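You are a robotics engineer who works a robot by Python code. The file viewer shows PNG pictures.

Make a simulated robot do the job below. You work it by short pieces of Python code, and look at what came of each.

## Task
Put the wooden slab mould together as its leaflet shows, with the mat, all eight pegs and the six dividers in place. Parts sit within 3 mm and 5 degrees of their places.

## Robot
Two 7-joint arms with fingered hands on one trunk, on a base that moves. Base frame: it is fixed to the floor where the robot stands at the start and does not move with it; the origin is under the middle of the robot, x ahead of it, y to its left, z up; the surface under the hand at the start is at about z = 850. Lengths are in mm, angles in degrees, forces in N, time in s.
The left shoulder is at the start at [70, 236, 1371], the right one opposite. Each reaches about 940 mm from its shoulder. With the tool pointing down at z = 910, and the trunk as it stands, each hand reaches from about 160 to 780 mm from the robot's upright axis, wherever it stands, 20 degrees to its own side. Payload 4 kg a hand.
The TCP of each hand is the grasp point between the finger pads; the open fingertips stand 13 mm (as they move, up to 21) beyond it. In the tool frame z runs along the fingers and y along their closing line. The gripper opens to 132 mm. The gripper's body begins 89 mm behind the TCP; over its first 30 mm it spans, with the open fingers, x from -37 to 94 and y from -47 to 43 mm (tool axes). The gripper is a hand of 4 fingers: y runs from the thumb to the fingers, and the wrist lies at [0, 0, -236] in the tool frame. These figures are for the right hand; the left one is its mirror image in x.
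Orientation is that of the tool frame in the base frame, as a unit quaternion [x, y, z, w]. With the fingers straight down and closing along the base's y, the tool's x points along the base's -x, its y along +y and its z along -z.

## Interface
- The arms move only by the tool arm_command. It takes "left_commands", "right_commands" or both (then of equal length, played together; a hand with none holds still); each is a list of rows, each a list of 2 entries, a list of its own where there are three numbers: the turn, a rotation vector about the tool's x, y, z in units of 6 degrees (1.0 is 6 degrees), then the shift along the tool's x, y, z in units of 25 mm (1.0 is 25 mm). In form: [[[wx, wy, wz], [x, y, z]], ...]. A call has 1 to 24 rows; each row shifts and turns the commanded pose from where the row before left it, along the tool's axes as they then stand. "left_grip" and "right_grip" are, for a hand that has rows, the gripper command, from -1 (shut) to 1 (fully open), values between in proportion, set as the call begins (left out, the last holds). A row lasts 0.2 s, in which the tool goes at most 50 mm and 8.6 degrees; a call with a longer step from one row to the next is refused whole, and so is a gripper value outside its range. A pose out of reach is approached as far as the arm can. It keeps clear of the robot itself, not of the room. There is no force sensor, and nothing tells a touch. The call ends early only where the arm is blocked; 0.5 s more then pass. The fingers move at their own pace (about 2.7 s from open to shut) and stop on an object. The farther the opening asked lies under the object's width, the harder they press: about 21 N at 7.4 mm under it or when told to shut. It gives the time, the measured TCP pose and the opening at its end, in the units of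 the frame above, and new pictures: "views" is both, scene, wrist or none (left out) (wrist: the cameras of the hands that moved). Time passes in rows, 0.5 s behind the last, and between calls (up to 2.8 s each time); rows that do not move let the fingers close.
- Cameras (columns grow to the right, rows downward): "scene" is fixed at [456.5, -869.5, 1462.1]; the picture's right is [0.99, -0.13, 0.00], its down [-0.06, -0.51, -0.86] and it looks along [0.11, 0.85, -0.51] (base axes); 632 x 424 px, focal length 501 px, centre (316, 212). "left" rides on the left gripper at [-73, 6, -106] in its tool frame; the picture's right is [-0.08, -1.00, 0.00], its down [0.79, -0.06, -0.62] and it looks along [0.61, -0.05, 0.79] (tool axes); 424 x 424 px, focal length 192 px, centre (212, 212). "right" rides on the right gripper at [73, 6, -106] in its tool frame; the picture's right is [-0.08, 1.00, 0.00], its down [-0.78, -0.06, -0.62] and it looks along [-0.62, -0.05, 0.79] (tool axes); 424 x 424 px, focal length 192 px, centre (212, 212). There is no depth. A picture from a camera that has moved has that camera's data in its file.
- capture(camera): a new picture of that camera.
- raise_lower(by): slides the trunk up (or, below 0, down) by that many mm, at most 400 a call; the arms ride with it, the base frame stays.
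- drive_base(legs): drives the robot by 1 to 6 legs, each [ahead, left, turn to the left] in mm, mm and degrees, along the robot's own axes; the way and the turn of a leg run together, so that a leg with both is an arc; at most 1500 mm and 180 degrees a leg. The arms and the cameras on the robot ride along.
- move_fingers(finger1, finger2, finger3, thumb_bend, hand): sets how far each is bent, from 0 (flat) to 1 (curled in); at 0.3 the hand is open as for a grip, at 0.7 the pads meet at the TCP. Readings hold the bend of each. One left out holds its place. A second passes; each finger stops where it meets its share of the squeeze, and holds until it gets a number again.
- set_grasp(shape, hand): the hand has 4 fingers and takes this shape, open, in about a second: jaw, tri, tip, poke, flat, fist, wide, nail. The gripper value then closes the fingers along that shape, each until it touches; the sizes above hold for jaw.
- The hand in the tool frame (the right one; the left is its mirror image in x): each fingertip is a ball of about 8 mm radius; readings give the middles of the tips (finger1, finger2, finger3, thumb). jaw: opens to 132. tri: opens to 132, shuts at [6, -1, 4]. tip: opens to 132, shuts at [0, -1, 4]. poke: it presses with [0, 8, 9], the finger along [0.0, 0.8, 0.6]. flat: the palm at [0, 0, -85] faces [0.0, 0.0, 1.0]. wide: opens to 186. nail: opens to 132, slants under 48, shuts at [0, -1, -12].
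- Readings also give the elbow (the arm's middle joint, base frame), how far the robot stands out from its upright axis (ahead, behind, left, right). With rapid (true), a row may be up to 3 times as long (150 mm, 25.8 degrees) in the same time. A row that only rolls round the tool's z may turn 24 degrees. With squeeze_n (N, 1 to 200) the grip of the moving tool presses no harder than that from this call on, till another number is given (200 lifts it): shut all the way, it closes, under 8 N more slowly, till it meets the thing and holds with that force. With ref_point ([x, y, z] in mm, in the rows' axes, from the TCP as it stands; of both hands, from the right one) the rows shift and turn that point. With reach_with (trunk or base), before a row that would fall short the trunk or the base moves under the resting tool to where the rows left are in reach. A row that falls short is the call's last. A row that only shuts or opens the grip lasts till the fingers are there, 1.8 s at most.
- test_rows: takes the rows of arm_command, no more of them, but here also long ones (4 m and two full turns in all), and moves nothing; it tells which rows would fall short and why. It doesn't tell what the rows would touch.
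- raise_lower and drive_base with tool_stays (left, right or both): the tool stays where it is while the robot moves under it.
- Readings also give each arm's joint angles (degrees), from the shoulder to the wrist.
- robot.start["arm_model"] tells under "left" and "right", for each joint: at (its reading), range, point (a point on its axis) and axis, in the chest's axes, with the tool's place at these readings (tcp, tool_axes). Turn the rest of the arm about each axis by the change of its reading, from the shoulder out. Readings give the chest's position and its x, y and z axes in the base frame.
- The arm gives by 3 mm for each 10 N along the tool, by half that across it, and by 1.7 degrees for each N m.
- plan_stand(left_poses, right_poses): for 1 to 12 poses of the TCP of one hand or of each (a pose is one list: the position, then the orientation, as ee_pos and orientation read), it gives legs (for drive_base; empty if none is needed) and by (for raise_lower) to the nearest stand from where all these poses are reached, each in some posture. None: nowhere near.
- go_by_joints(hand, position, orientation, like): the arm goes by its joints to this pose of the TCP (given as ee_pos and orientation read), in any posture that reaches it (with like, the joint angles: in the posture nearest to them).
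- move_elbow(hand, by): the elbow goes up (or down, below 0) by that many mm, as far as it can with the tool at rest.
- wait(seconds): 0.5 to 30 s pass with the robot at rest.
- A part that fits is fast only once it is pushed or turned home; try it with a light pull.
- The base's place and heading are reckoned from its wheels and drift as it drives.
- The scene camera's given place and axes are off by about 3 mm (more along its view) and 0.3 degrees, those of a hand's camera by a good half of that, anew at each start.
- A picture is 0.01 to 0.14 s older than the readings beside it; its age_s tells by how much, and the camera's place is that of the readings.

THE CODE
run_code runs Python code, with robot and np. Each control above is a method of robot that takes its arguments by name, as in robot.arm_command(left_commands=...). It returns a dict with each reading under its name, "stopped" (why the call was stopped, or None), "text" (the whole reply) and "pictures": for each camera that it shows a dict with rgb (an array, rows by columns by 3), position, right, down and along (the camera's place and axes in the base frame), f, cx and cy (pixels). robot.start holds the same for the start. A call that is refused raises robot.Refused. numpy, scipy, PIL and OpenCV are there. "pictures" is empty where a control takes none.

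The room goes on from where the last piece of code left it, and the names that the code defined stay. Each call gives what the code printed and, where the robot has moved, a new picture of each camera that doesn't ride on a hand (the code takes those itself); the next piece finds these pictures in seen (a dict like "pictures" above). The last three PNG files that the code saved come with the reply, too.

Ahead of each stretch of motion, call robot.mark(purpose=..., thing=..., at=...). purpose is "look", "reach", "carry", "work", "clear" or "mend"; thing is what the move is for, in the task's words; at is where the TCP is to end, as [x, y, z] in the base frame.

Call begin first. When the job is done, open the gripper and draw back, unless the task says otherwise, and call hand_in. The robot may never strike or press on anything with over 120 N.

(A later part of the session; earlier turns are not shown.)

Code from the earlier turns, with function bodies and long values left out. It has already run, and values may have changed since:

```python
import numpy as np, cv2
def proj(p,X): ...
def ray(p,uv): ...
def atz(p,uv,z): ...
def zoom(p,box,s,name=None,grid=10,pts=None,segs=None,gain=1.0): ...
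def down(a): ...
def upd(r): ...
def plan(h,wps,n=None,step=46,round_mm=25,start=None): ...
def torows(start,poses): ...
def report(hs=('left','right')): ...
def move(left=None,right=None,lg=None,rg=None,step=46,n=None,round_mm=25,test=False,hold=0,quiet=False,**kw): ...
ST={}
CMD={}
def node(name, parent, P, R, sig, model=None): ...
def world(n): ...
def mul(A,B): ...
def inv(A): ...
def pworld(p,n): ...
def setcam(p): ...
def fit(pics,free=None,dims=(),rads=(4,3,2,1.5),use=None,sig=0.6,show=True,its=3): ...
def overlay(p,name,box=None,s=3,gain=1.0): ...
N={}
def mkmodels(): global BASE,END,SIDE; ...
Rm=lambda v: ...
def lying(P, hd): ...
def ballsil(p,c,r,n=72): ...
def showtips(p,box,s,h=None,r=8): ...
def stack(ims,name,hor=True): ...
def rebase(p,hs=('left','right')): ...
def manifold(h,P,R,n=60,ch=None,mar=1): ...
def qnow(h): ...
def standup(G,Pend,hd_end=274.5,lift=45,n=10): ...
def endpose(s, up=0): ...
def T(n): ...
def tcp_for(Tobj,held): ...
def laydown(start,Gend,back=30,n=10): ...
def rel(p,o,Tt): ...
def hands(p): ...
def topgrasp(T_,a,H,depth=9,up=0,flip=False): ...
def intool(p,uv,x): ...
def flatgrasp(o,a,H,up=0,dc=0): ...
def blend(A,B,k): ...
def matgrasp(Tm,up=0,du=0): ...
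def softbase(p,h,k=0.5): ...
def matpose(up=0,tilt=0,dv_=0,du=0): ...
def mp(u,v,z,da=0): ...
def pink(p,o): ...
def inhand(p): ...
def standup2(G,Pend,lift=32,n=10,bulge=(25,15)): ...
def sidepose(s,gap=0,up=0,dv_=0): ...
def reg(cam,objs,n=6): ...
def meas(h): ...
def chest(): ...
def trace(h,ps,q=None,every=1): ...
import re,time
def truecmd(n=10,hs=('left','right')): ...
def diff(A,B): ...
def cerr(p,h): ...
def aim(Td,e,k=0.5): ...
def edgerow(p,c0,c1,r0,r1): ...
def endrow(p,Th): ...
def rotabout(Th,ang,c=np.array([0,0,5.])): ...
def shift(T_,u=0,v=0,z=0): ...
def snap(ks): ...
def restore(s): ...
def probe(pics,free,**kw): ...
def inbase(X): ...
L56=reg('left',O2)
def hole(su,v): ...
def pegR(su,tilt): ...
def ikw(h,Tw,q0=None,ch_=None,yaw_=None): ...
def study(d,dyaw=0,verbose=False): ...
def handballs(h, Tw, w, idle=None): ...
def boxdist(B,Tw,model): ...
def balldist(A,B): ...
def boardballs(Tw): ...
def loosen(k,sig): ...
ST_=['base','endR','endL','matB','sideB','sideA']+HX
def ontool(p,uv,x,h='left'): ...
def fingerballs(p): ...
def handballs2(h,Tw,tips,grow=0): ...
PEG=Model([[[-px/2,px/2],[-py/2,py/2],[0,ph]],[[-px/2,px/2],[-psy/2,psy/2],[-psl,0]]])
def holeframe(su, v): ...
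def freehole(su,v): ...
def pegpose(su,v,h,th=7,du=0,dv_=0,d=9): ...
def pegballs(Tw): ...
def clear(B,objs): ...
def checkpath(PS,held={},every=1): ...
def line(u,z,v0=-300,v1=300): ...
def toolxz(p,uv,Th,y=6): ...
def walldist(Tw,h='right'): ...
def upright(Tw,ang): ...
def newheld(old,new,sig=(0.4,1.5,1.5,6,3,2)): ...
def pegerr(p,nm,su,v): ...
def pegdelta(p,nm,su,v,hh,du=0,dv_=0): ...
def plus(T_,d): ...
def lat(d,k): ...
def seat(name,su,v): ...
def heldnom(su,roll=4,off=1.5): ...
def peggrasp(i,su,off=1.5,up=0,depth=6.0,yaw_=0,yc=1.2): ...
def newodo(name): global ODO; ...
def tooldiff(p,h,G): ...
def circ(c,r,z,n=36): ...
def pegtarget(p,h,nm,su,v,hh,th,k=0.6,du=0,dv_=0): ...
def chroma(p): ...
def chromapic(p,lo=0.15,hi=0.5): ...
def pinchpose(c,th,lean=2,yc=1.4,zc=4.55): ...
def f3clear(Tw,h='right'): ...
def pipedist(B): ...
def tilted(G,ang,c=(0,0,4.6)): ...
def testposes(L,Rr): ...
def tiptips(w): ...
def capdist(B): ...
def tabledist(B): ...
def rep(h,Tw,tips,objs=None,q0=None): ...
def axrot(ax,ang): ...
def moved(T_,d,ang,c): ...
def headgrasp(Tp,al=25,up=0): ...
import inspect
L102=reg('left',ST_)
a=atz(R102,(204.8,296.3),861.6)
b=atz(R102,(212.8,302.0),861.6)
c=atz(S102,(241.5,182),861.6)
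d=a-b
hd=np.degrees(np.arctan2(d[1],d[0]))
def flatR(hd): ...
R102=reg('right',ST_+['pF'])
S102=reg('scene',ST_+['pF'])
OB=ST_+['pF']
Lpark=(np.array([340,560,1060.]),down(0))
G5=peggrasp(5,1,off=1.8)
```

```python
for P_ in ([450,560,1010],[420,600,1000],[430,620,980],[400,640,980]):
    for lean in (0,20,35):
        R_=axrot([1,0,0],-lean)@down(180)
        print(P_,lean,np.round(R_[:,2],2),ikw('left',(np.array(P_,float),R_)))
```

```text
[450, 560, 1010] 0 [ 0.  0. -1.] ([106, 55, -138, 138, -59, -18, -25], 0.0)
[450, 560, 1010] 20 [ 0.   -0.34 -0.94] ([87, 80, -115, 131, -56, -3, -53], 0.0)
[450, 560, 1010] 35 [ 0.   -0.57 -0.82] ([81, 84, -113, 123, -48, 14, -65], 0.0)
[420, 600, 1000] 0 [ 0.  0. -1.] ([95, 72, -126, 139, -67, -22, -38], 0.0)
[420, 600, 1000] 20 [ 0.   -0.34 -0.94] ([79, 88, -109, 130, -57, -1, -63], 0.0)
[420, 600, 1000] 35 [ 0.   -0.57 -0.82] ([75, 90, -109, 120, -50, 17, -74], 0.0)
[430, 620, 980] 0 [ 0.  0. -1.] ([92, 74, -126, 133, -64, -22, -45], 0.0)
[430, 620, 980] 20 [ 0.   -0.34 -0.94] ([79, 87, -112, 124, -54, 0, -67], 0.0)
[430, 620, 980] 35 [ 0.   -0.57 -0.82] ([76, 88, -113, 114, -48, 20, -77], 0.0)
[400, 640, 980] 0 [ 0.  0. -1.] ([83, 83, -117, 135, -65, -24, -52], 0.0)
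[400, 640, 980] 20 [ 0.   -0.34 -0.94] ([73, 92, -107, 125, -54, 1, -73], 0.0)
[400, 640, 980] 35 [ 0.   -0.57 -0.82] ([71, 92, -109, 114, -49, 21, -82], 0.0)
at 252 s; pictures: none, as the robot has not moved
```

```python
Lpark=(np.array([470,590,1010.]),axrot([1,0,0],-40)@down(180))
wl=[plus(CMD['left'],[-15,40,45]),Lpark]
G5=peggrasp(5,1,off=2.0); G5h=plus(G5,[0,0,30])
wr=[(np.array([680,300,1000.]),CMD['right'][1]),plus(G5,[30,-5,85]),G5h]
PL=plan('left',wl,step=42,round_mm=30); PR=plan('right',wr,step=40,round_mm=30); print(len(PL),len(PR))
PR=[CMD['right']]*2+PR; PL=PL+[PL[-1]]*(len(PR)-len(PL))
checkpath({'left':PL,'right':PR})
testposes(PL,PR)
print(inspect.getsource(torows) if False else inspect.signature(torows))
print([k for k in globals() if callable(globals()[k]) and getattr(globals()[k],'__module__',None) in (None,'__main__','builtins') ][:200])
```

```text
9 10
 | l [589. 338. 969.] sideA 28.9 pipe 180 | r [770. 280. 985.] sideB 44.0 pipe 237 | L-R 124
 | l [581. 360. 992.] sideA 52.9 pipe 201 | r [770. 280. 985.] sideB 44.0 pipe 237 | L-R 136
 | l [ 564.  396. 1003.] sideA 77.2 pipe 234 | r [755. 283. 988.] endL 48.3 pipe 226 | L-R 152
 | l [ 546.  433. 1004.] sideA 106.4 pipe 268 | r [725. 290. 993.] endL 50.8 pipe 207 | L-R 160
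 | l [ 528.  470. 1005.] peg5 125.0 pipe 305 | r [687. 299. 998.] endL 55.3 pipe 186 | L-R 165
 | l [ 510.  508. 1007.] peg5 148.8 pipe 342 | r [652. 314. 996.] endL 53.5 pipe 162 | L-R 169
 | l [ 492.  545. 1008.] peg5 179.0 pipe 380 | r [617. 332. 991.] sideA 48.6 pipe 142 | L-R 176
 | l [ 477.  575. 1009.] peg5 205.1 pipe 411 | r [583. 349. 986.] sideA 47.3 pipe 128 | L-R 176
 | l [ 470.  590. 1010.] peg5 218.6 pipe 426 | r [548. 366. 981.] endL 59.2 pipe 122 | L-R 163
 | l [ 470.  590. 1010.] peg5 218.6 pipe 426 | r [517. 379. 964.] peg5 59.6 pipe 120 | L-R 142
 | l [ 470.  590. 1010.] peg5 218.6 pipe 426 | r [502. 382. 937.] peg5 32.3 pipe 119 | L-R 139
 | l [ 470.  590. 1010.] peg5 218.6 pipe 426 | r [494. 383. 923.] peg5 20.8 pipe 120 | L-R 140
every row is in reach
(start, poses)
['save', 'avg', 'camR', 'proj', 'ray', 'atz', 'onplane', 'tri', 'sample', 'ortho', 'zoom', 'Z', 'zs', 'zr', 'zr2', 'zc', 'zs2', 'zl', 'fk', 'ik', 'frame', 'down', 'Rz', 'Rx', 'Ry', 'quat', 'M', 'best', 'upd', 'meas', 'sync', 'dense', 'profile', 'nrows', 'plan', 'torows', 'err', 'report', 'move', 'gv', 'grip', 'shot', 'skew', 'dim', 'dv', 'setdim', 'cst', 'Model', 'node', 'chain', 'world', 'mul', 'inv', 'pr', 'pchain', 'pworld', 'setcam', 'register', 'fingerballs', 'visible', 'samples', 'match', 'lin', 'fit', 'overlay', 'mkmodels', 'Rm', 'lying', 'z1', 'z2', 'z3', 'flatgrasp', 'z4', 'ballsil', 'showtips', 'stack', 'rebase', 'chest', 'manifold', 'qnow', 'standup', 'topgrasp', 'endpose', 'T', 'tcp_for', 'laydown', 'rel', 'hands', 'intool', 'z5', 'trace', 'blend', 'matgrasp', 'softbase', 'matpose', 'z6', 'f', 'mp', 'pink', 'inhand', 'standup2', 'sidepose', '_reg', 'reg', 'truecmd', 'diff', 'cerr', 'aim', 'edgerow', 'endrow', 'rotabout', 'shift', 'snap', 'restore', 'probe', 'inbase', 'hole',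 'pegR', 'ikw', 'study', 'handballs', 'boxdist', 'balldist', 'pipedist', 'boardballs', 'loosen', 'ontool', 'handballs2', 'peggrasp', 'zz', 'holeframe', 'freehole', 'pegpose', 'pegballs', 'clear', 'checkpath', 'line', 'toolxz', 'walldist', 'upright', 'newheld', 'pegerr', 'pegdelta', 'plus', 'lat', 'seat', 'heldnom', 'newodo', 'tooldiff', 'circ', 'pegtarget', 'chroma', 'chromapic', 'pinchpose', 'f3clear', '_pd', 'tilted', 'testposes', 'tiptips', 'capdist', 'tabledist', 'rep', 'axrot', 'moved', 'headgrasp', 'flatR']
at 252 s; pictures: scene
```

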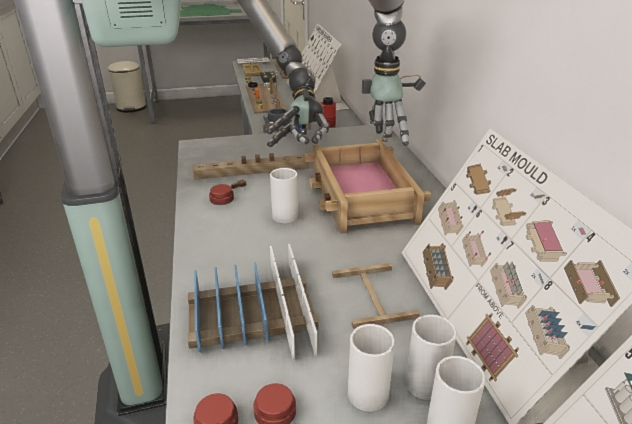

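```python
def play(L=None,Rr=None,**kw):
    a=dict(kw)
    if L: a['left_commands']=torows(CMD['left'],L)
    if Rr: a['right_commands']=torows(CMD['right'],Rr)
    r=robot.arm_command(**a); upd(r)
    if L: CMD['left']=L[-1]
    if Rr: CMD['right']=Rr[-1]
    if r['stopped']: print('STOPPED',r['stopped'])
    report(tuple(h for h,x in (('left',L),('right',Rr)) if x)); return r
robot.mark(purpose='reach',thing='peg in the holder',at=G5[0].round().tolist())
r=play(PL,PR,left_grip=0.3,squeeze_n=200)
print(ST['right_bend'],ST['chest position'])
R103=reg('right',OB)
fit([R103],free=hands(R103)[1:])
print(cerr(R103,'right')); print(probe([R103],['peg5','pF']))
overlay(R103,'a.png',s=2)
```

```text
left pos [ 470.76  590.66 1012.3 ] err [0.76 0.66 2.3 ] rot [-0.13  0.08 -0.08] w 82.9 q [91, 83, -123, 115, -47, 25, -70]
right pos [494.28 385.34 923.1 ] err [ 0.03  2.24 -0.2 ] rot [-0.22 -0.12 -0.18] w 116.3 q [78, -6, -114, 97, -69, -15, -72]
[0.0, 0.59, 1.0, 0.61] [186.3, 253.2, 1426.5]
pics [(224, 'r', 503, 0.23)]
right@255.80   [492.7  385.8  924.74   4.95  -0.21 179.81] d [-0.28 -0.12  1.02  0.   -0.06 -0.11] sd [0.08 0.06 0.09 0.05 0.05 0.03]
[-0.57  2.34  1.44 -0.17 -0.23 -0.28]
{'peg5': array([-0.41,  0.06, -0.3 ,  0.18, -1.19, -0.16]), 'pF': array([ 3.01,  2.28, -0.  ,  0.  , -0.  ,  2.33])}
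at 256 s; pictures: scene, a.png
```

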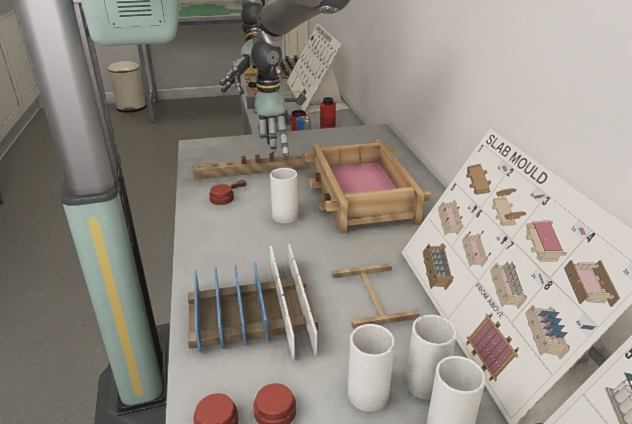

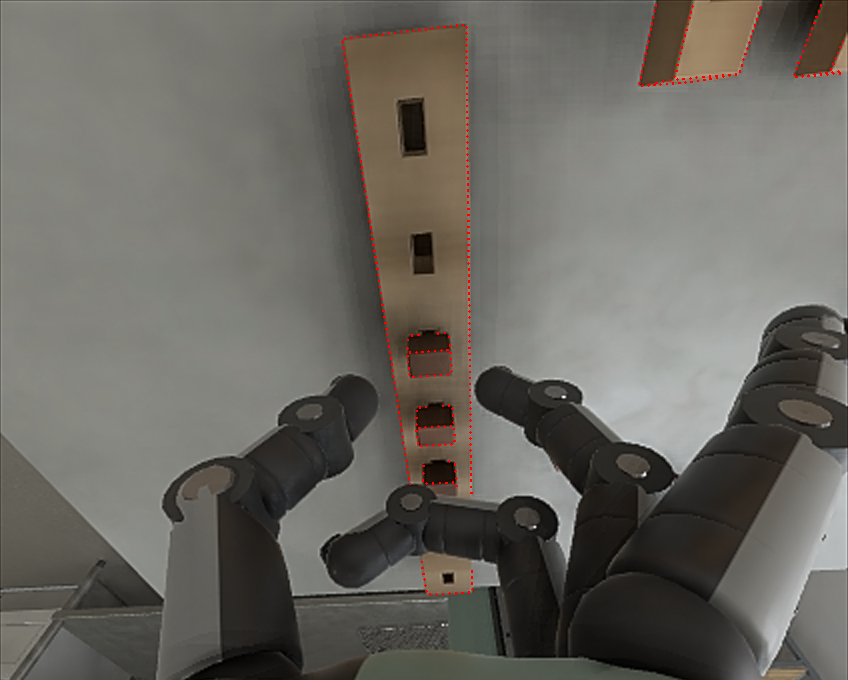

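```python
G=aim(G5,cerr(R103,'right'),0.6)
move(right=[plus(G,[0,0,14]),G],step=16,round_mm=8)
R104=reg('right',ST_)
fit([R104],free=hands(R104)[1:])
print(diff(pworld(R104,'right'),G5)); print(probe([R104],['peg5']))
overlay(R104,'a.png',box=(140,130,300,260),s=5)
```

```text
right pos [494.87 381.74 893.7 ] err [0.28 0.04 1.27] rot [-0.23  0.09 -0.01] w 116.3 q [75, -7, -117, 94, -66, -16, -76]
pics [(225, 'r', 452, 0.2)]
right@256.70   [493.12 382.94 894.54   5.4    0.23 179.84] d [-0.62  1.04  0.75 -0.05 -0.01  0.04] sd [0.04 0.04 0.07 0.1  0.04 0.03]
[-0.16 -0.52  1.25 -0.18  0.21  0.17]
{'peg5': array([-0.21,  0.01, -0.07,  0.26, -0.25, -0.73])}
at 257 s; pictures: scene, a.png
```

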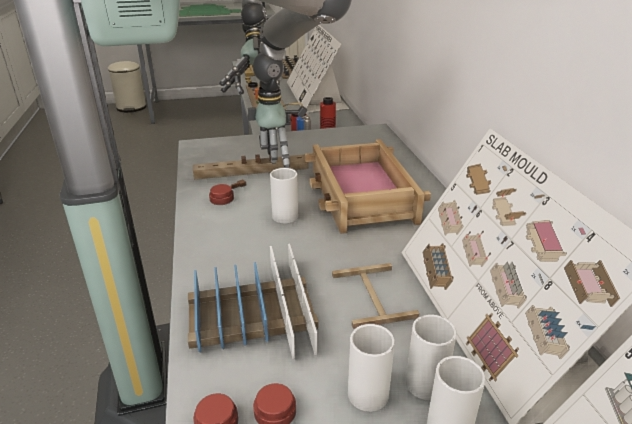

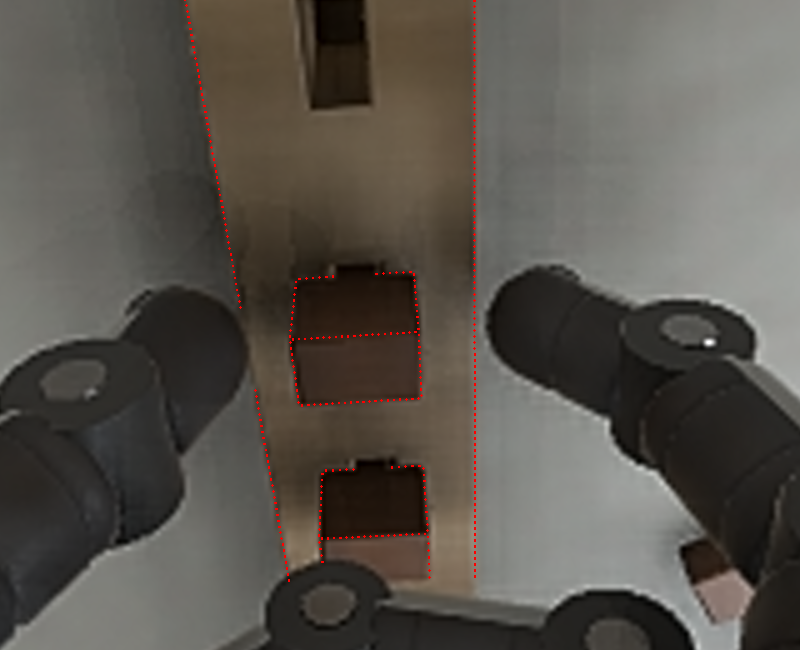

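```python
def pinch(h='right',f=0.655,th=0.676):
    r=robot.move_fingers(finger2=f,thumb_bend=th,hand=h); upd(r); print(ST[h+'_bend'],ST[h+'_fingertips'])
pinch()
D0=mul(inv(pworld(R104,'right')),world('peg5')); ST_.remove('peg5')
robot.mark(purpose='carry',thing='peg into the far-left end-board tenon',at=[800,338,940])
move(right=[plus(CMD['right'],[0,0,22]),plus(CMD['right'],[0,0,45])],n=4,round_mm=0)
print(ST['right_bend'],ST['right_fingertips'])
node('pR','right',D0[0],D0[1],[1.5,1.5,1.5,8,3,3],PEG)
R105=reg('right',ST_+['pR'])
fit([R105],free=hands(R105)[1:],show=False)
fit([R105],free=['pR'],rads=(4,3,2,1.5,1.2))
overlay(R105,'a.png',box=(170,130,270,230),s=8)
```

```text
[0.0, 0.65, 1.0, 0.67] [[22.4, 102.8, -13.6], [-0.2, 16.2, 5.3], [-23.1, -22.0, -43.8], [0.2, -15.2, 4.7]]
right pos [494.37 381.94 936.7 ] err [-0.22  0.24 -0.73] rot [-0.23  0.09 -0.01] w 106.5 q [80, -6, -113, 100, -70, -14, -71]
[0.0, 0.65, 1.0, 0.67] [[22.4, 102.8, -13.6], [-0.1, 16.9, 6.5], [-23.1, -22.0, -43.8], [0.2, -15.2, 4.7]]
pics [(226, 'r', 496, 0.24)]
pR             [  -1.48    1.56   15.59    0.07    0.66 -176.9 ] d [ 0.26  0.91 -0.21  3.32  0.73 -0.22] sd [0.58 0.14 0.93 0.64 0.9  1.28]
at 259 s; pictures: scene, a.png
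```

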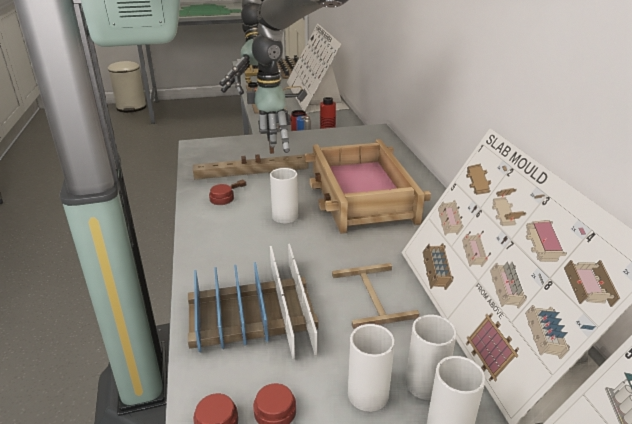

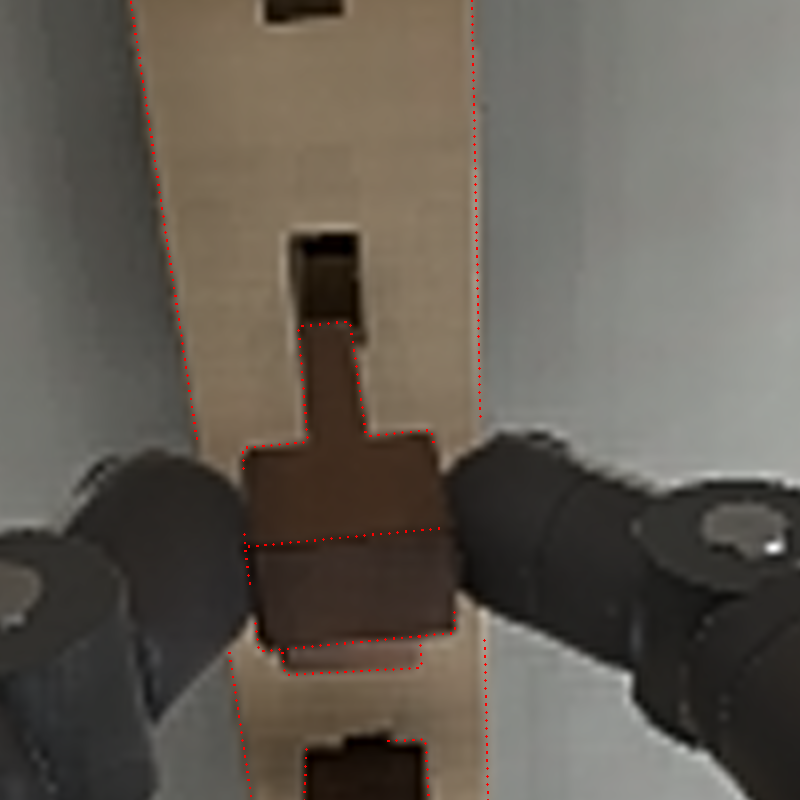

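```python
Tt=tcp_for(pegpose(1,128,7,th=1,du=2.0),'pR'); print(Tt)
C=CMD['right']
wr=[(C[0]+[45,-8,55],blend(C,Tt,0.2)[1]),(np.r_[Tt[0][:2],994]+[6,0,0],Tt[1]),Tt]
PR=plan('right',wr,step=36,round_mm=18)
checkpath({'right':PR},held={'right':'pR'}); print([round(walldist(P_)) for P_ in PR])
testposes(None,PR)
```

```text
(array([802.12, 339.6 , 961.5 ]), array([[ 1.  ,  0.07, -0.03],
       [ 0.07, -1.  , -0.05],
       [-0.03,  0.05, -1.  ]]))
 | r [503. 380. 948.] holder 55.4 pipe 118 peg: holder 31.0 pipe 213 | L-R 146
 | r [521. 377. 970.] sideA 68.4 pipe 121 peg: holder 52.7 pipe 210 | L-R 147
 | r [547. 373. 992.] sideA 68.7 pipe 131 peg: sideA 59.2 pipe 210 | L-R 154
 | r [582. 368. 993.] sideA 51.3 pipe 145 peg: sideA 32.8 pipe 213 | L-R 166
 | r [617. 364. 993.] sideA 48.8 pipe 164 peg: sideA 25.6 pipe 221 | L-R 183
 | r [652. 359. 993.] endL 49.7 pipe 187 peg: endL 33.5 pipe 234 | L-R 205
 | r [687. 355. 993.] endL 49.4 pipe 212 peg: endL 29.4 pipe 250 | L-R 230
 | r [722. 351. 993.] endL 49.8 pipe 240 peg: endL 26.5 pipe 270 | L-R 257
 | r [757. 346. 994.] endL 50.1 pipe 267 peg: endL 25.2 pipe 292 | L-R 286
 | r [792. 342. 994.] sideB 49.6 pipe 291 peg: sideB 25.5 pipe 316 | L-R 316
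 | r [805. 340. 975.] sideB 33.5 pipe 296 peg: sideB 10.4 pipe 324 | L-R 326
 | r [802. 340. 961.] sideB 19.7 pipe 292 peg: sideB 3.5 pipe 322 | L-R 324
[314, 296, 270, 235, 200, 165, 131, 96, 61, 26, 14, 16]
every row is in reach
at 259 s; pictures: scene
```

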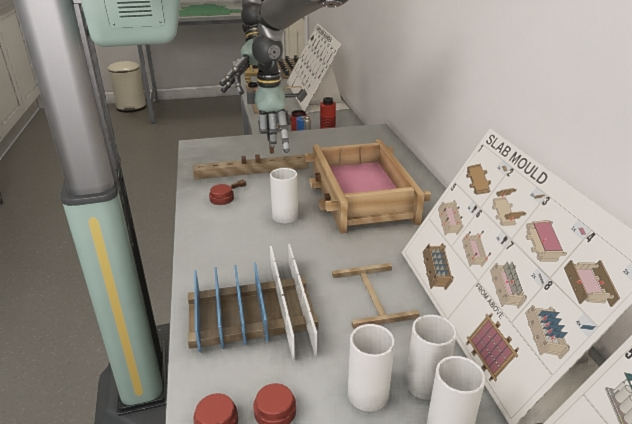

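```python
wr=[(C[0]+[45,-8,55],blend(C,Tt,0.2)[1]),(np.r_[Tt[0][:2],992]+[2,0,0],Tt[1])]
PR=plan('right',wr,step=38,round_mm=18)+[plus(Tt,[2,0,18]),plus(Tt,[0.5,0,6]),Tt]
play(None,PR)
print(ST['right_bend'],ST['right_fingertips'])
R106=reg('right',ST_+['pR'])
fit([R106],free=hands(R106)[1:],show=False)
loosen('pR',[0.7,0.7,0.7,3,2,2]); fit([R106],free=['pR']+hands(R106)[1:],rads=(2,1.5,1.2))
pegerr(R106,'pR',1,128); print(cerr(R106,'right'))
overlay(R106,'a.png',box=(160,110,280,230),s=7)
```

```text
right pos [804.64 340.57 961.1 ] err [ 2.51  0.97 -0.4 ] rot [-0.42 -0.19  0.08] w 106.5 q [85, -12, -128, 38, -65, 25, -118]
[0.0, 0.65, 1.0, 0.67] [[22.4, 102.8, -13.6], [-0.1, 16.9, 6.5], [-23.1, -22.0, -43.8], [0.2, -14.6, 3.8]]
pics [(227, 'r', 678, 0.19)]
pR             [  -1.47    1.84   15.54    0.02    0.09 -177.98] d [ 0.    0.29 -0.05 -1.07 -0.57 -0.04] sd [0.48 0.21 0.56 1.01 1.35 1.4 ]
right@263.10   [802.87 340.86 961.8    4.21   1.61 176.66] d [ 0.82  0.09  0.06 -0.02  0.02 -0.1 ] sd [0.1  0.1  0.17 0.06 0.04 0.04]
pR tip [104.38  -0.49   7.39] axis meets top at u 104.20 v -0.68 free 93.86..107.45 -> centre 100.65 lean u 1.4 v 1.5 yaw -0.0
[ 1.68  0.62  0.3  -0.39 -0.2  -0.02]
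at 263 s; pictures: scene, a.png
```

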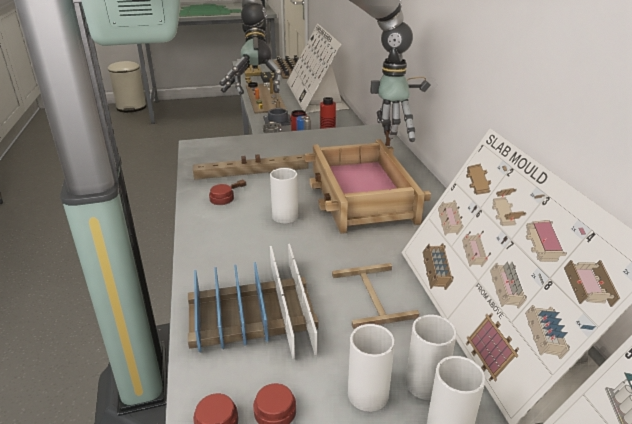

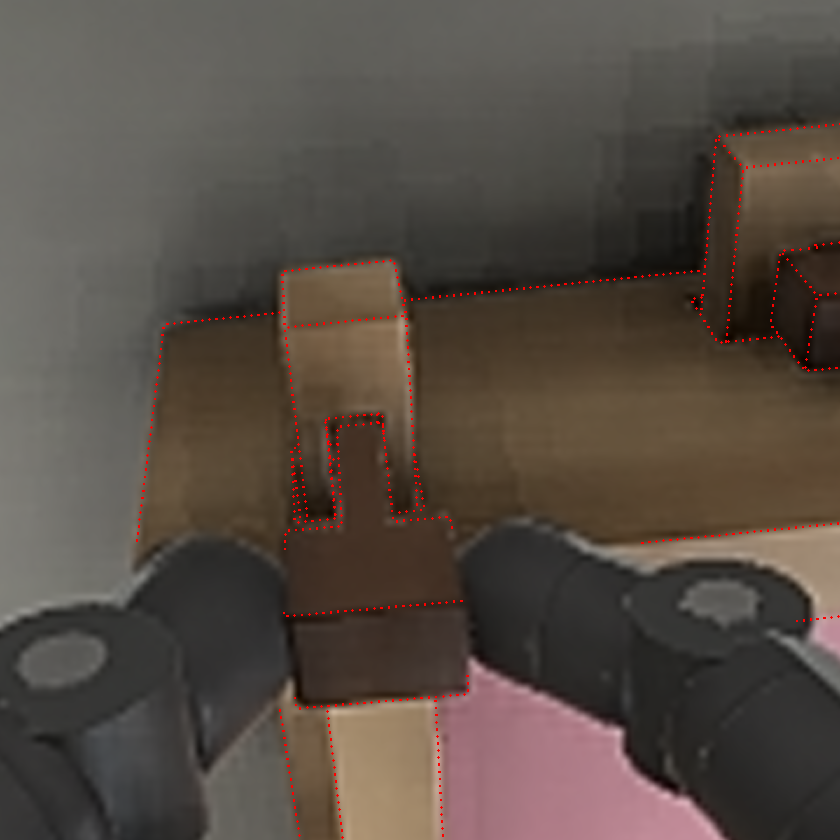

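```python
Tt=pegtarget(R106,'right','pR',1,128,2,0.8,k=0.7)
move(right=[Tt],n=2)
def pegcheck(su,v,box=(160,110,280,230),nm='pR',h='right',sg=(0.5,0.4,0.5,2,1.5,1.5)):
    p=reg(h,ST_+[nm]); hh_=[p['alias'][h]]
    fit([p],free=hh_,show=False); loosen(nm,sg); fit([p],free=[nm]+hh_,rads=(2,1.5,1.2),show=False)
    print('in hand',np.round(T(nm)[0],2),'cerr',cerr(p,h)); pegerr(p,nm,su,v); overlay(p,'a.png',box=box,s=7); return p
R107=pegcheck(1,128)
```

```text
right pos [798.74 338.57 956.9 ] err [ 0.18 -0.42  0.6 ] rot [-0.1   0.07 -0.37] w 106.5 q [86, -8, -125, 44, -63, 21, -116]
in hand [-1.33  1.89 15.56] cerr [ 0.47 -0.39  1.02 -0.13  0.12 -0.49]
pR tip [100.12  -0.79   2.79] axis meets top at u 100.10 v -0.80 free 93.86..107.45 -> centre 100.65 lean u 0.4 v 0.1 yaw -0.4
at 264 s; pictures: scene, a.png
```

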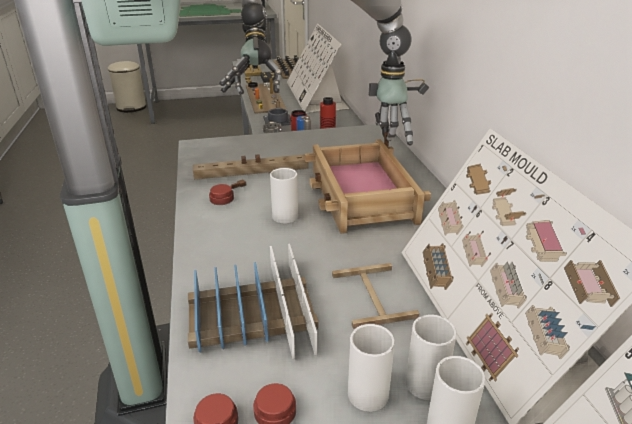

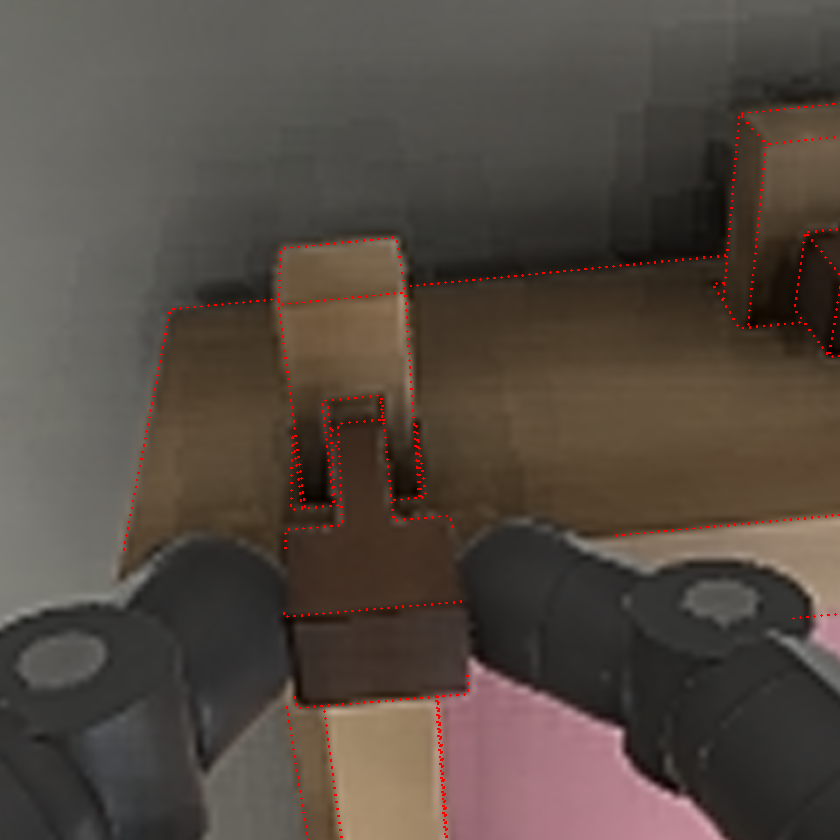

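```python
d=pegdelta(R107,'pR',1,128,-2.0); print(d)
move(right=[plus(CMD['right'],[d[0],d[1],-1.5]),plus(CMD['right'],d)],n=2,round_mm=0)
R108=pegcheck(1,128)
```

```text
[ 0.45  0.84 -4.79]
right pos [800.34 338.57 951.9 ] err [ 1.33 -1.26  0.38] rot [-0.1   0.18 -0.49] w 106.5 q [85, -9, -126, 43, -63, 21, -117]
in hand [-1.02  1.94 15.56] cerr [ 0.1  -1.06  1.16 -0.13  0.18 -0.49]
pR tip [100.97  -0.76  -1.86] axis meets top at u 100.94 v -0.76 free 93.86..107.45 -> centre 100.65 lean u -0.7 v 0.2 yaw -0.4
at 265 s; pictures: scene, a.png
```

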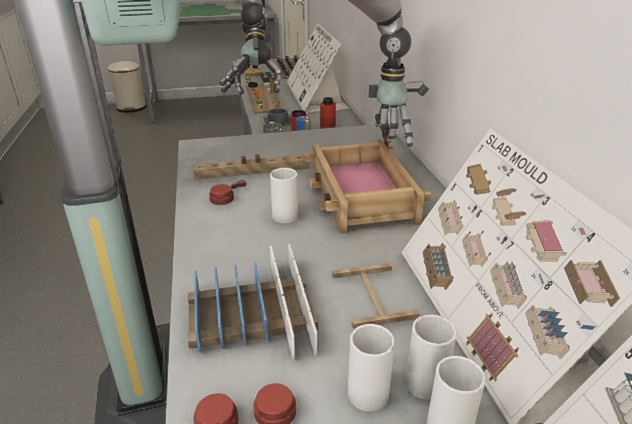

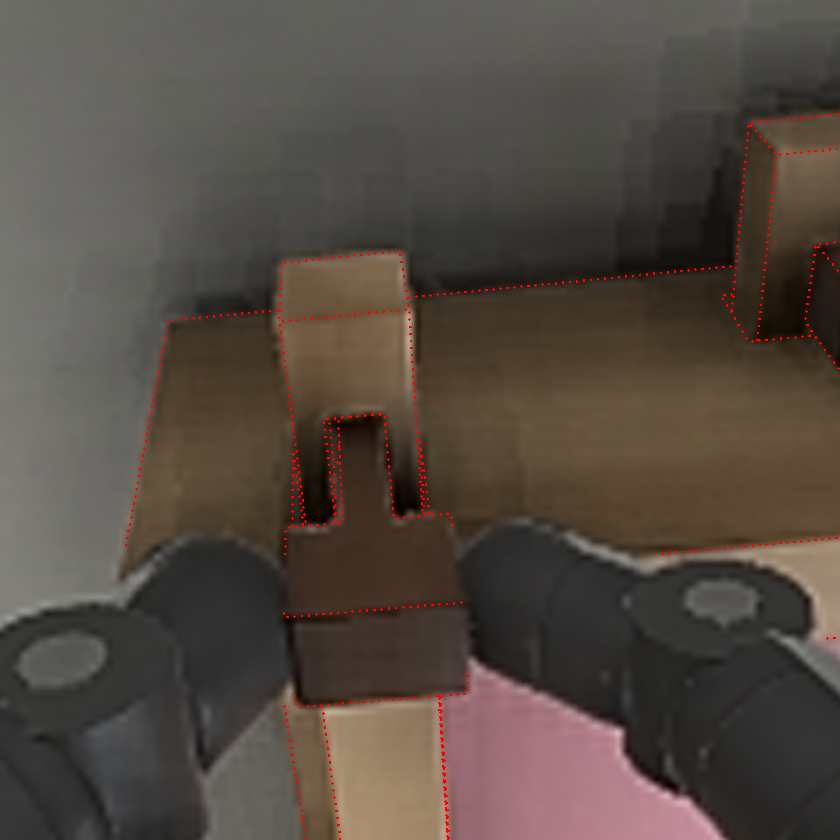

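```python
robot.mark(purpose='work',thing='peg: push home in the far-left end-board tenon',at=[799,339,934])
z0=T('pR')[0][2]
d=pegdelta(R108,'pR',1,128,-8.0,du=0.3); print(d)
move(right=[plus(CMD['right'],[d[0]*0.5,d[1]*0.5,d[2]])],n=2)
R109=pegcheck(1,128)
```

```text
[ 0.01  0.75 -6.14]
right pos [798.74 340.17 945.6 ] err [-0.27 -0.04  0.22] rot [-0.1   0.18 -0.49] w 106.5 q [84, -9, -126, 42, -62, 22, -117]
in hand [-0.78  1.84 15.66] cerr [-0.55 -0.55  0.32 -0.16  0.29 -0.47]
pR tip [100.73   0.32  -8.94] axis meets top at u 100.57 v 0.32 free 93.86..107.45 -> centre 100.65 lean u -1.0 v 0.0 yaw 0.1
at 265 s; pictures: scene, a.png
```

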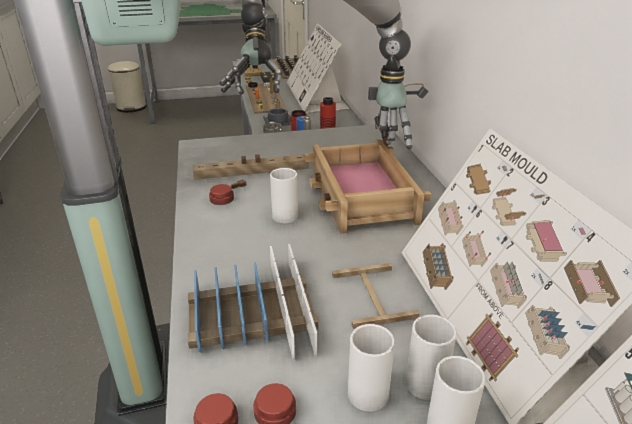

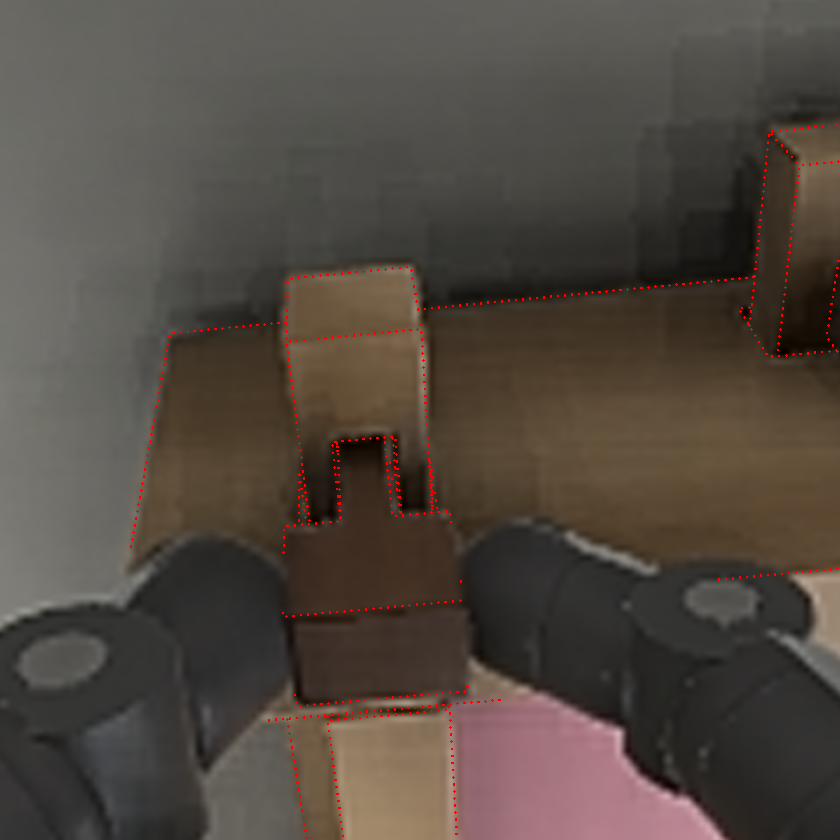

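```python
Tn=shift(CMD['right'],u=0.9,z=-10.8)
B=handballs2('right',shift(pworld(R109,'right'),u=0.9,z=-10.8),ST['right_fingertips']); print([clear(B[i*18:i*18+18],ST_) for i in range(4)])
move(right=[Tn],n=3)
R110=pegcheck(1,128)
```

```text
['sideB 29.3', 'sideB 0.3', 'endL 27.4', 'sideB -0.2']
right pos [800.54 339.97 934.  ] err [ 0.63 -0.31 -0.58] rot [-0.1   0.18 -0.49] w 106.5 q [82, -11, -128, 38, -62, 23, -118]
in hand [-0.98  1.7  15.58] cerr [ 0.63 -0.98  0.08 -0.13  0.27 -0.48]
pR tip [103.01  -0.06 -19.89] axis meets top at u 102.33 v -0.06 free 93.86..107.45 -> centre 100.65 lean u -2.0 v -0.0 yaw 0.2
at 266 s; pictures: scene, a.png
```

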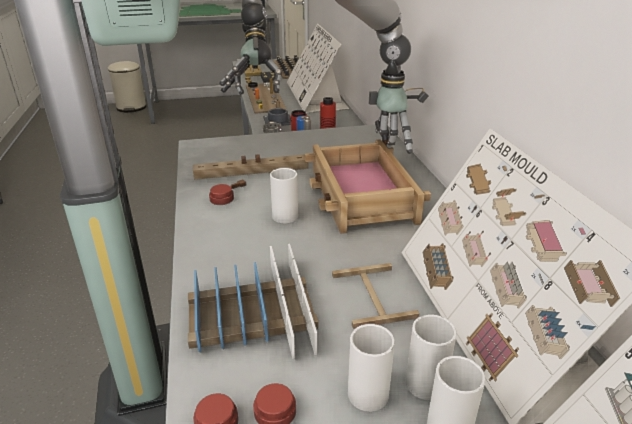

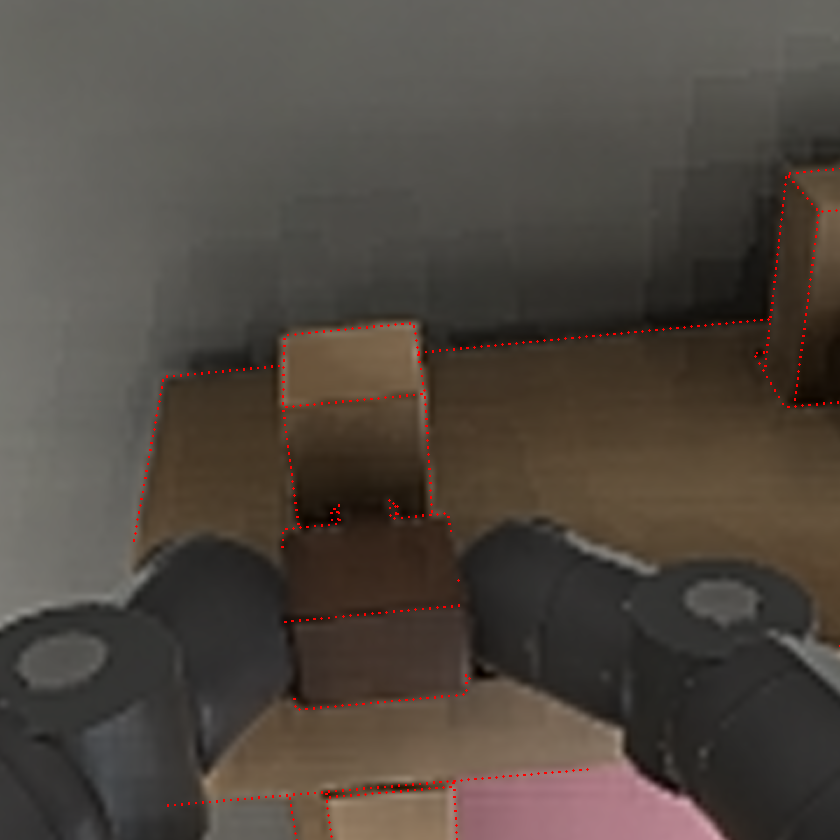

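```python
robot.mark(purpose='clear',thing='peg in the far-left end-board tenon',at=[800,340,990])
pinch(f=0.59,th=0.61)
seat('qFLe',1,128)
R111=reg('right',ST_)
fit([R111],free=hands(R111)[1:],show=False)
loosen('qFLe',[1,0.6,2,2,3,4]); fit([R111],free=['qFLe'],rads=(3,2,1.5,1.2))
print(mul(inv(holeframe(1,128)),world('qFLe'))[0])
overlay(R111,'a.png',box=(160,110,280,230),s=7)
```

```text
[0.0, 0.59, 1.0, 0.63] [[22.4, 102.8, -13.6], [-0.3, 26.2, 6.0], [-23.1, -22.0, -43.8], [0.3, -22.3, 3.7]]
pics [(232, 'r', 651, 0.24)]
qFLe           [-100.94   -0.26   44.68 -179.93   -0.67    0.38] d [-0.28 -0.26  0.21 -0.38  0.67  0.07] sd [0.69 0.29 0.9  1.18 1.39 1.43]
[100.94   0.26   0.21]
at 268 s; pictures: scene, a.png
```

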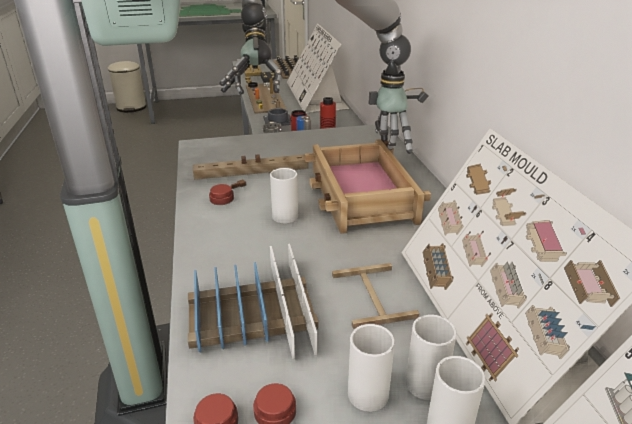

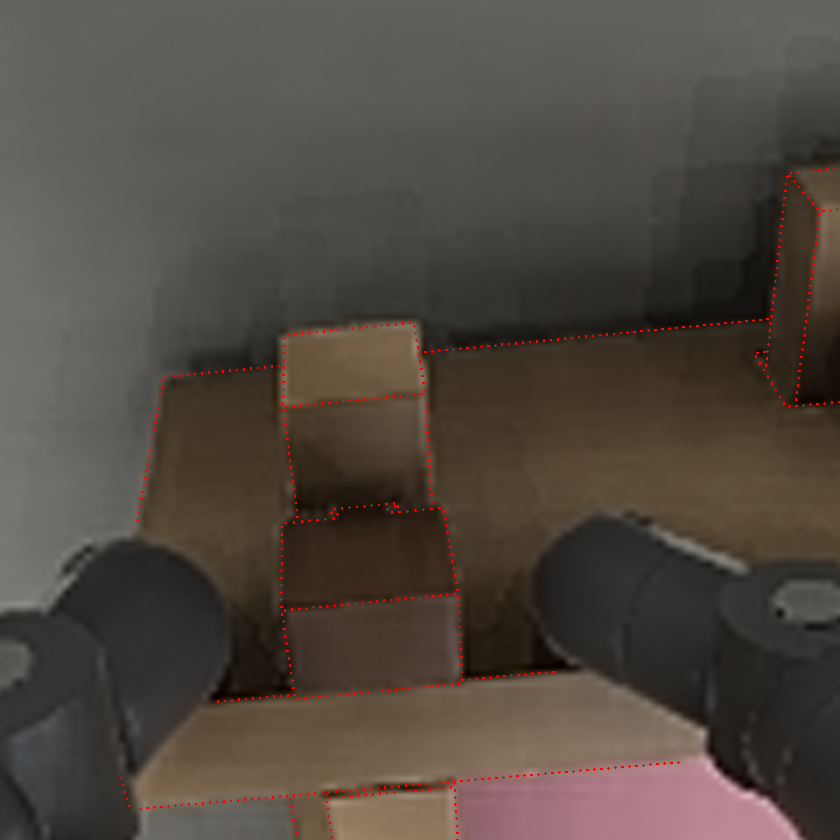

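```python
S111=reg('scene',ST_)
zoom(S111,(390,115,540,290),5,'a.png',grid=10)
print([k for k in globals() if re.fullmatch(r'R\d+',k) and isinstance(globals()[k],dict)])
for k in globals().copy():
    if re.fullmatch(r'[RL]\d+',k) and isinstance(globals()[k],dict) and 'position' in globals()[k]:
        p=globals()[k]
        try:
            a=proj(p,np.array([[736.6,-54,852],[880,0,1100.]]))
            a=np.array(a).reshape(2,-1)
            if np.all((a[:,:2]>0)&(a[:,:2]<424)) and (np.array([880,0,1100.])-p['position'])@p['along']>0: print(k,np.round(a).tolist())
        except Exception as e: print(k,e); break
```

```text
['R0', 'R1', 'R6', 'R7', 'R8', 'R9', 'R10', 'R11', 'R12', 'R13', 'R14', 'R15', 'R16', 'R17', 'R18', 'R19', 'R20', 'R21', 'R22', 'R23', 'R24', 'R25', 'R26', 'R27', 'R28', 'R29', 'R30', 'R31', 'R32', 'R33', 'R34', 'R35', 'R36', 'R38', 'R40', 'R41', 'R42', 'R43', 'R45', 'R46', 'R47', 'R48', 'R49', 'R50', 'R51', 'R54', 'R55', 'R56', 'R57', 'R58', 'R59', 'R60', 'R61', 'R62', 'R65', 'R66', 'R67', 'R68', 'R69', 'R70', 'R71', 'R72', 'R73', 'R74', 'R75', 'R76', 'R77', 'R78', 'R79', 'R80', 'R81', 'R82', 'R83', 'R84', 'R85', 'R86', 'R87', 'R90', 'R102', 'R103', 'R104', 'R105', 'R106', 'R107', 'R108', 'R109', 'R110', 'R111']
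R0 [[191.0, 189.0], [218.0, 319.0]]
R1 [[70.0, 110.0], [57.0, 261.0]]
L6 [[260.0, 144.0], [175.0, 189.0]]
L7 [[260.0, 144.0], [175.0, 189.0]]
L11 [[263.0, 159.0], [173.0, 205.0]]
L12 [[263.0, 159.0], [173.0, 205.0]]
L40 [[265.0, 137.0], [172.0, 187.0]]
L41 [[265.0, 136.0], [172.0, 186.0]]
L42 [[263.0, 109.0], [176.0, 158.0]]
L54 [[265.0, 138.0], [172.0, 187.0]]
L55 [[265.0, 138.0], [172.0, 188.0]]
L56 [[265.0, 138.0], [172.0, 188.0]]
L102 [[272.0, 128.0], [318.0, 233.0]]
at 268 s; pictures: a.png
```

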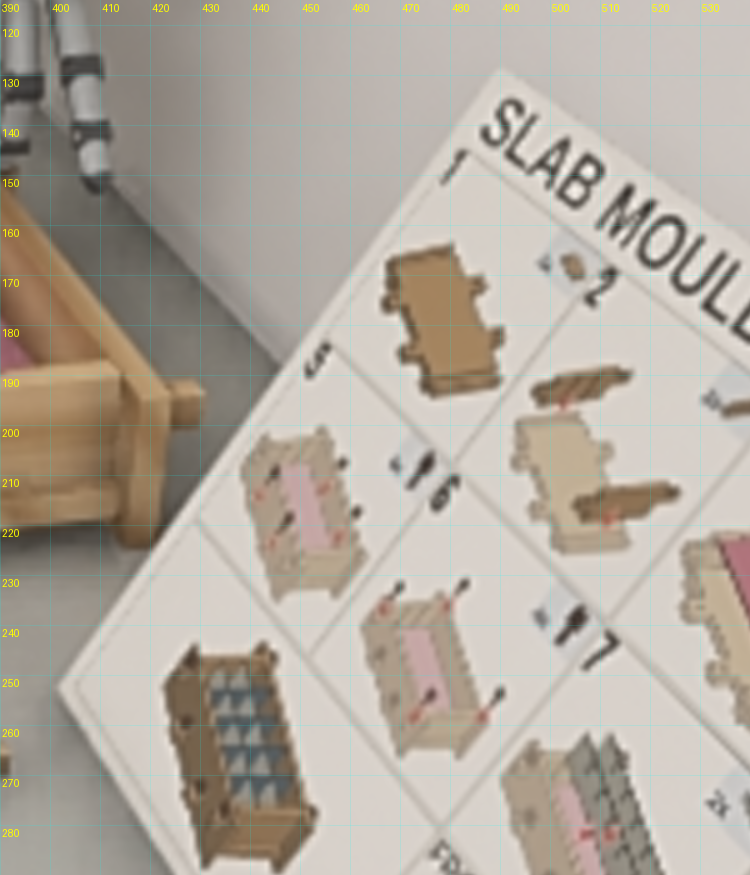

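```python
zoom(L102,(240,150,330,240),9,'a.png',grid=10); zoom(L56,(150,110,290,220),6,'b.png',grid=10)
```

```text
at 268 s; pictures: a.png, b.png
```

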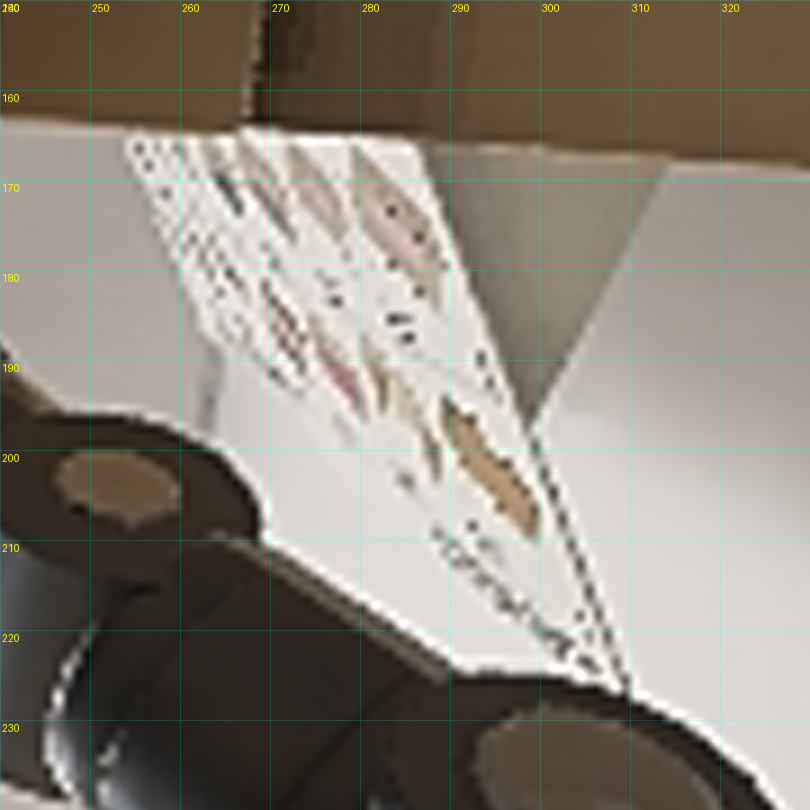

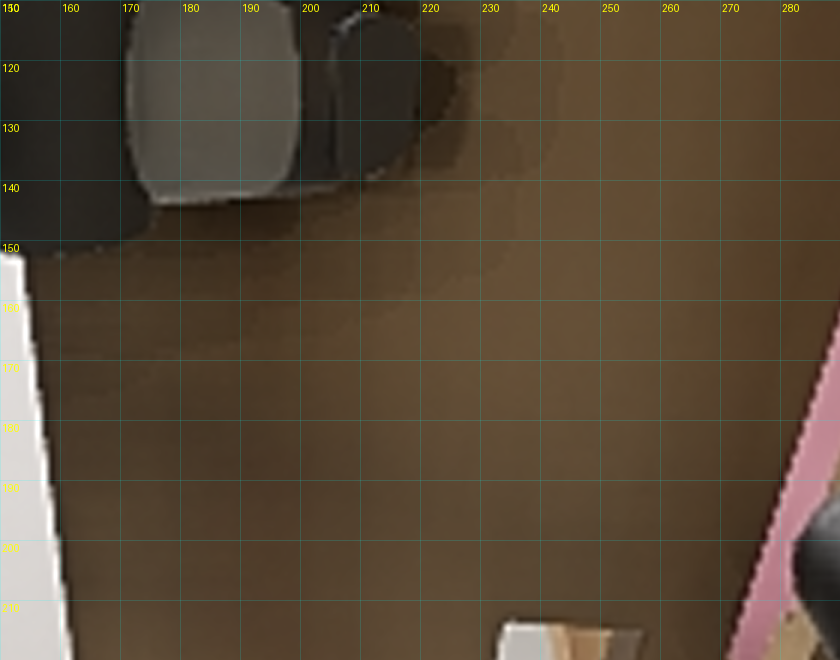

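```python
def planeof(p,a,b):
    ra,rb=ray(p,a),ray(p,b)
    ra=np.array(ra[-1] if isinstance(ra,tuple) else ra); rb=np.array(rb[-1] if isinstance(rb,tuple) else rb)
    n=np.cross(ra,rb); n/=np.linalg.norm(n); return n,n@p['position']
n1,d1=planeof(L102,(286.3,166.3),(310,227))
def cut(p,uv,n,d):
    r_=ray(p,uv); r_=np.array(r_[-1] if isinstance(r_,tuple) else r_); k=(d-n@p['position'])/(n@r_); return p['position']+k*r_
LE0=cut(S111,(401.3,252.5),n1,d1); LE1=cut(S111,(490,128.5),n1,d1); print(LE0,LE1,np.linalg.norm(LE1-LE0))
print(atz(S111,(401.3,252.5),851),atz(S111,(425,290),851))
def segd(B,a,b):
    d=b-a; k=np.clip((B[:,:3]-a)@d/(d@d),0,1); return float(np.min(np.linalg.norm(B[:,:3]-a-k[:,None]*d,axis=1)-B[:,3]))
for hh in (30,6,-20):
    Tt=tcp_for(pegpose(1,-128,hh,th=1),'pR'); B=handballs2('right',Tt,[[22.4,102.8,-13.6],[0,16,5],[-23,-22,-44],[0,-18,3.5]]); print(Tt[0],segd(B,LE0,LE1),B[0],walldist(Tt))
```

```text
[736.51 -53.52 855.08] [ 887.32  -39.15 1113.48] 299.537303738817
[738.39 -48.01 851.  ] [ 749.88 -171.08  851.  ]
[819.37  83.37 984.44] 28.530475546347766 [848.87 -17.39 999.63   8.  ] 16.171168239095607
[818.93  83.36 960.44] 37.7580471975118 [848.44 -17.41 975.64   8.  ] 16.60466759336998
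[818.47  83.34 934.45] 48.82128726534644 [847.97 -17.43 949.64   8.  ] 17.074291893833816
at 268 s; pictures: none, as the robot has not moved
```

```python
G4=peggrasp(4,1,off=2.0,depth=5.7); G4h=plus(G4,[0,0,28])
C=CMD['right']
wr=[plus(C,[0,0,48]),(np.array([590,366,978.]),G4[1]),plus(G4,[8,0,52]),G4h]
PR=plan('right',wr,step=44,round_mm=22)
checkpath({'right':PR})
robot.mark(purpose='reach',thing='peg in the holder',at=G4[0].round().tolist())
play(None,PR)
R112=reg('right',ST_+['pF'])
fit([R112],free=hands(R112)[1:])
print(cerr(R112,'right')); print(probe([R112],['peg4']))
overlay(R112,'a.png',s=2)
```

```text
| r [800. 340. 952.] sideB 11.1 pipe 289 | L-R 319
 | r [789. 342. 981.] qFLe 37.9 pipe 285 | L-R 310
 | r [746. 347. 981.] endL 38.5 pipe 255 | L-R 273
 | r [704. 352. 980.] endL 37.0 pipe 222 | L-R 238
 | r [661. 357. 980.] endL 35.8 pipe 189 | L-R 206
 | r [618. 363. 979.] sideA 34.8 pipe 160 | L-R 179
 | r [576. 368. 974.] sideA 37.6 pipe 136 | L-R 158
 | r [534. 372. 964.] endL 53.1 pipe 119 | L-R 147
 | r [492. 376. 953.] peg4 54.9 pipe 113 | L-R 146
 | r [463. 379. 937.] peg4 32.5 pipe 116 | L-R 146
 | r [456. 380. 922.] peg4 18.3 pipe 117 | L-R 147
right pos [456.67 380.07 921.7 ] err [0.47 0.53 0.1 ] rot [-0.35  0.1  -0.41] w 116.9 q [78, -9, -116, 102, -69, -17, -65]
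pics [(234, 'r', 357, 0.21)]
right@271.00   [454.78 380.12 921.49   4.89   0.28 179.79] d [-0.5  -0.33 -0.23  0.03  0.12  0.06] sd [0.18 0.09 0.21 0.1  0.07 0.04]
[-0.45  0.25 -0.11 -0.23  0.26 -0.34]
{'peg4': array([ 0.09,  0.29, -0.47,  0.27, -0.1 , -0.1 ])}
at 271 s; pictures: scene, a.png
```

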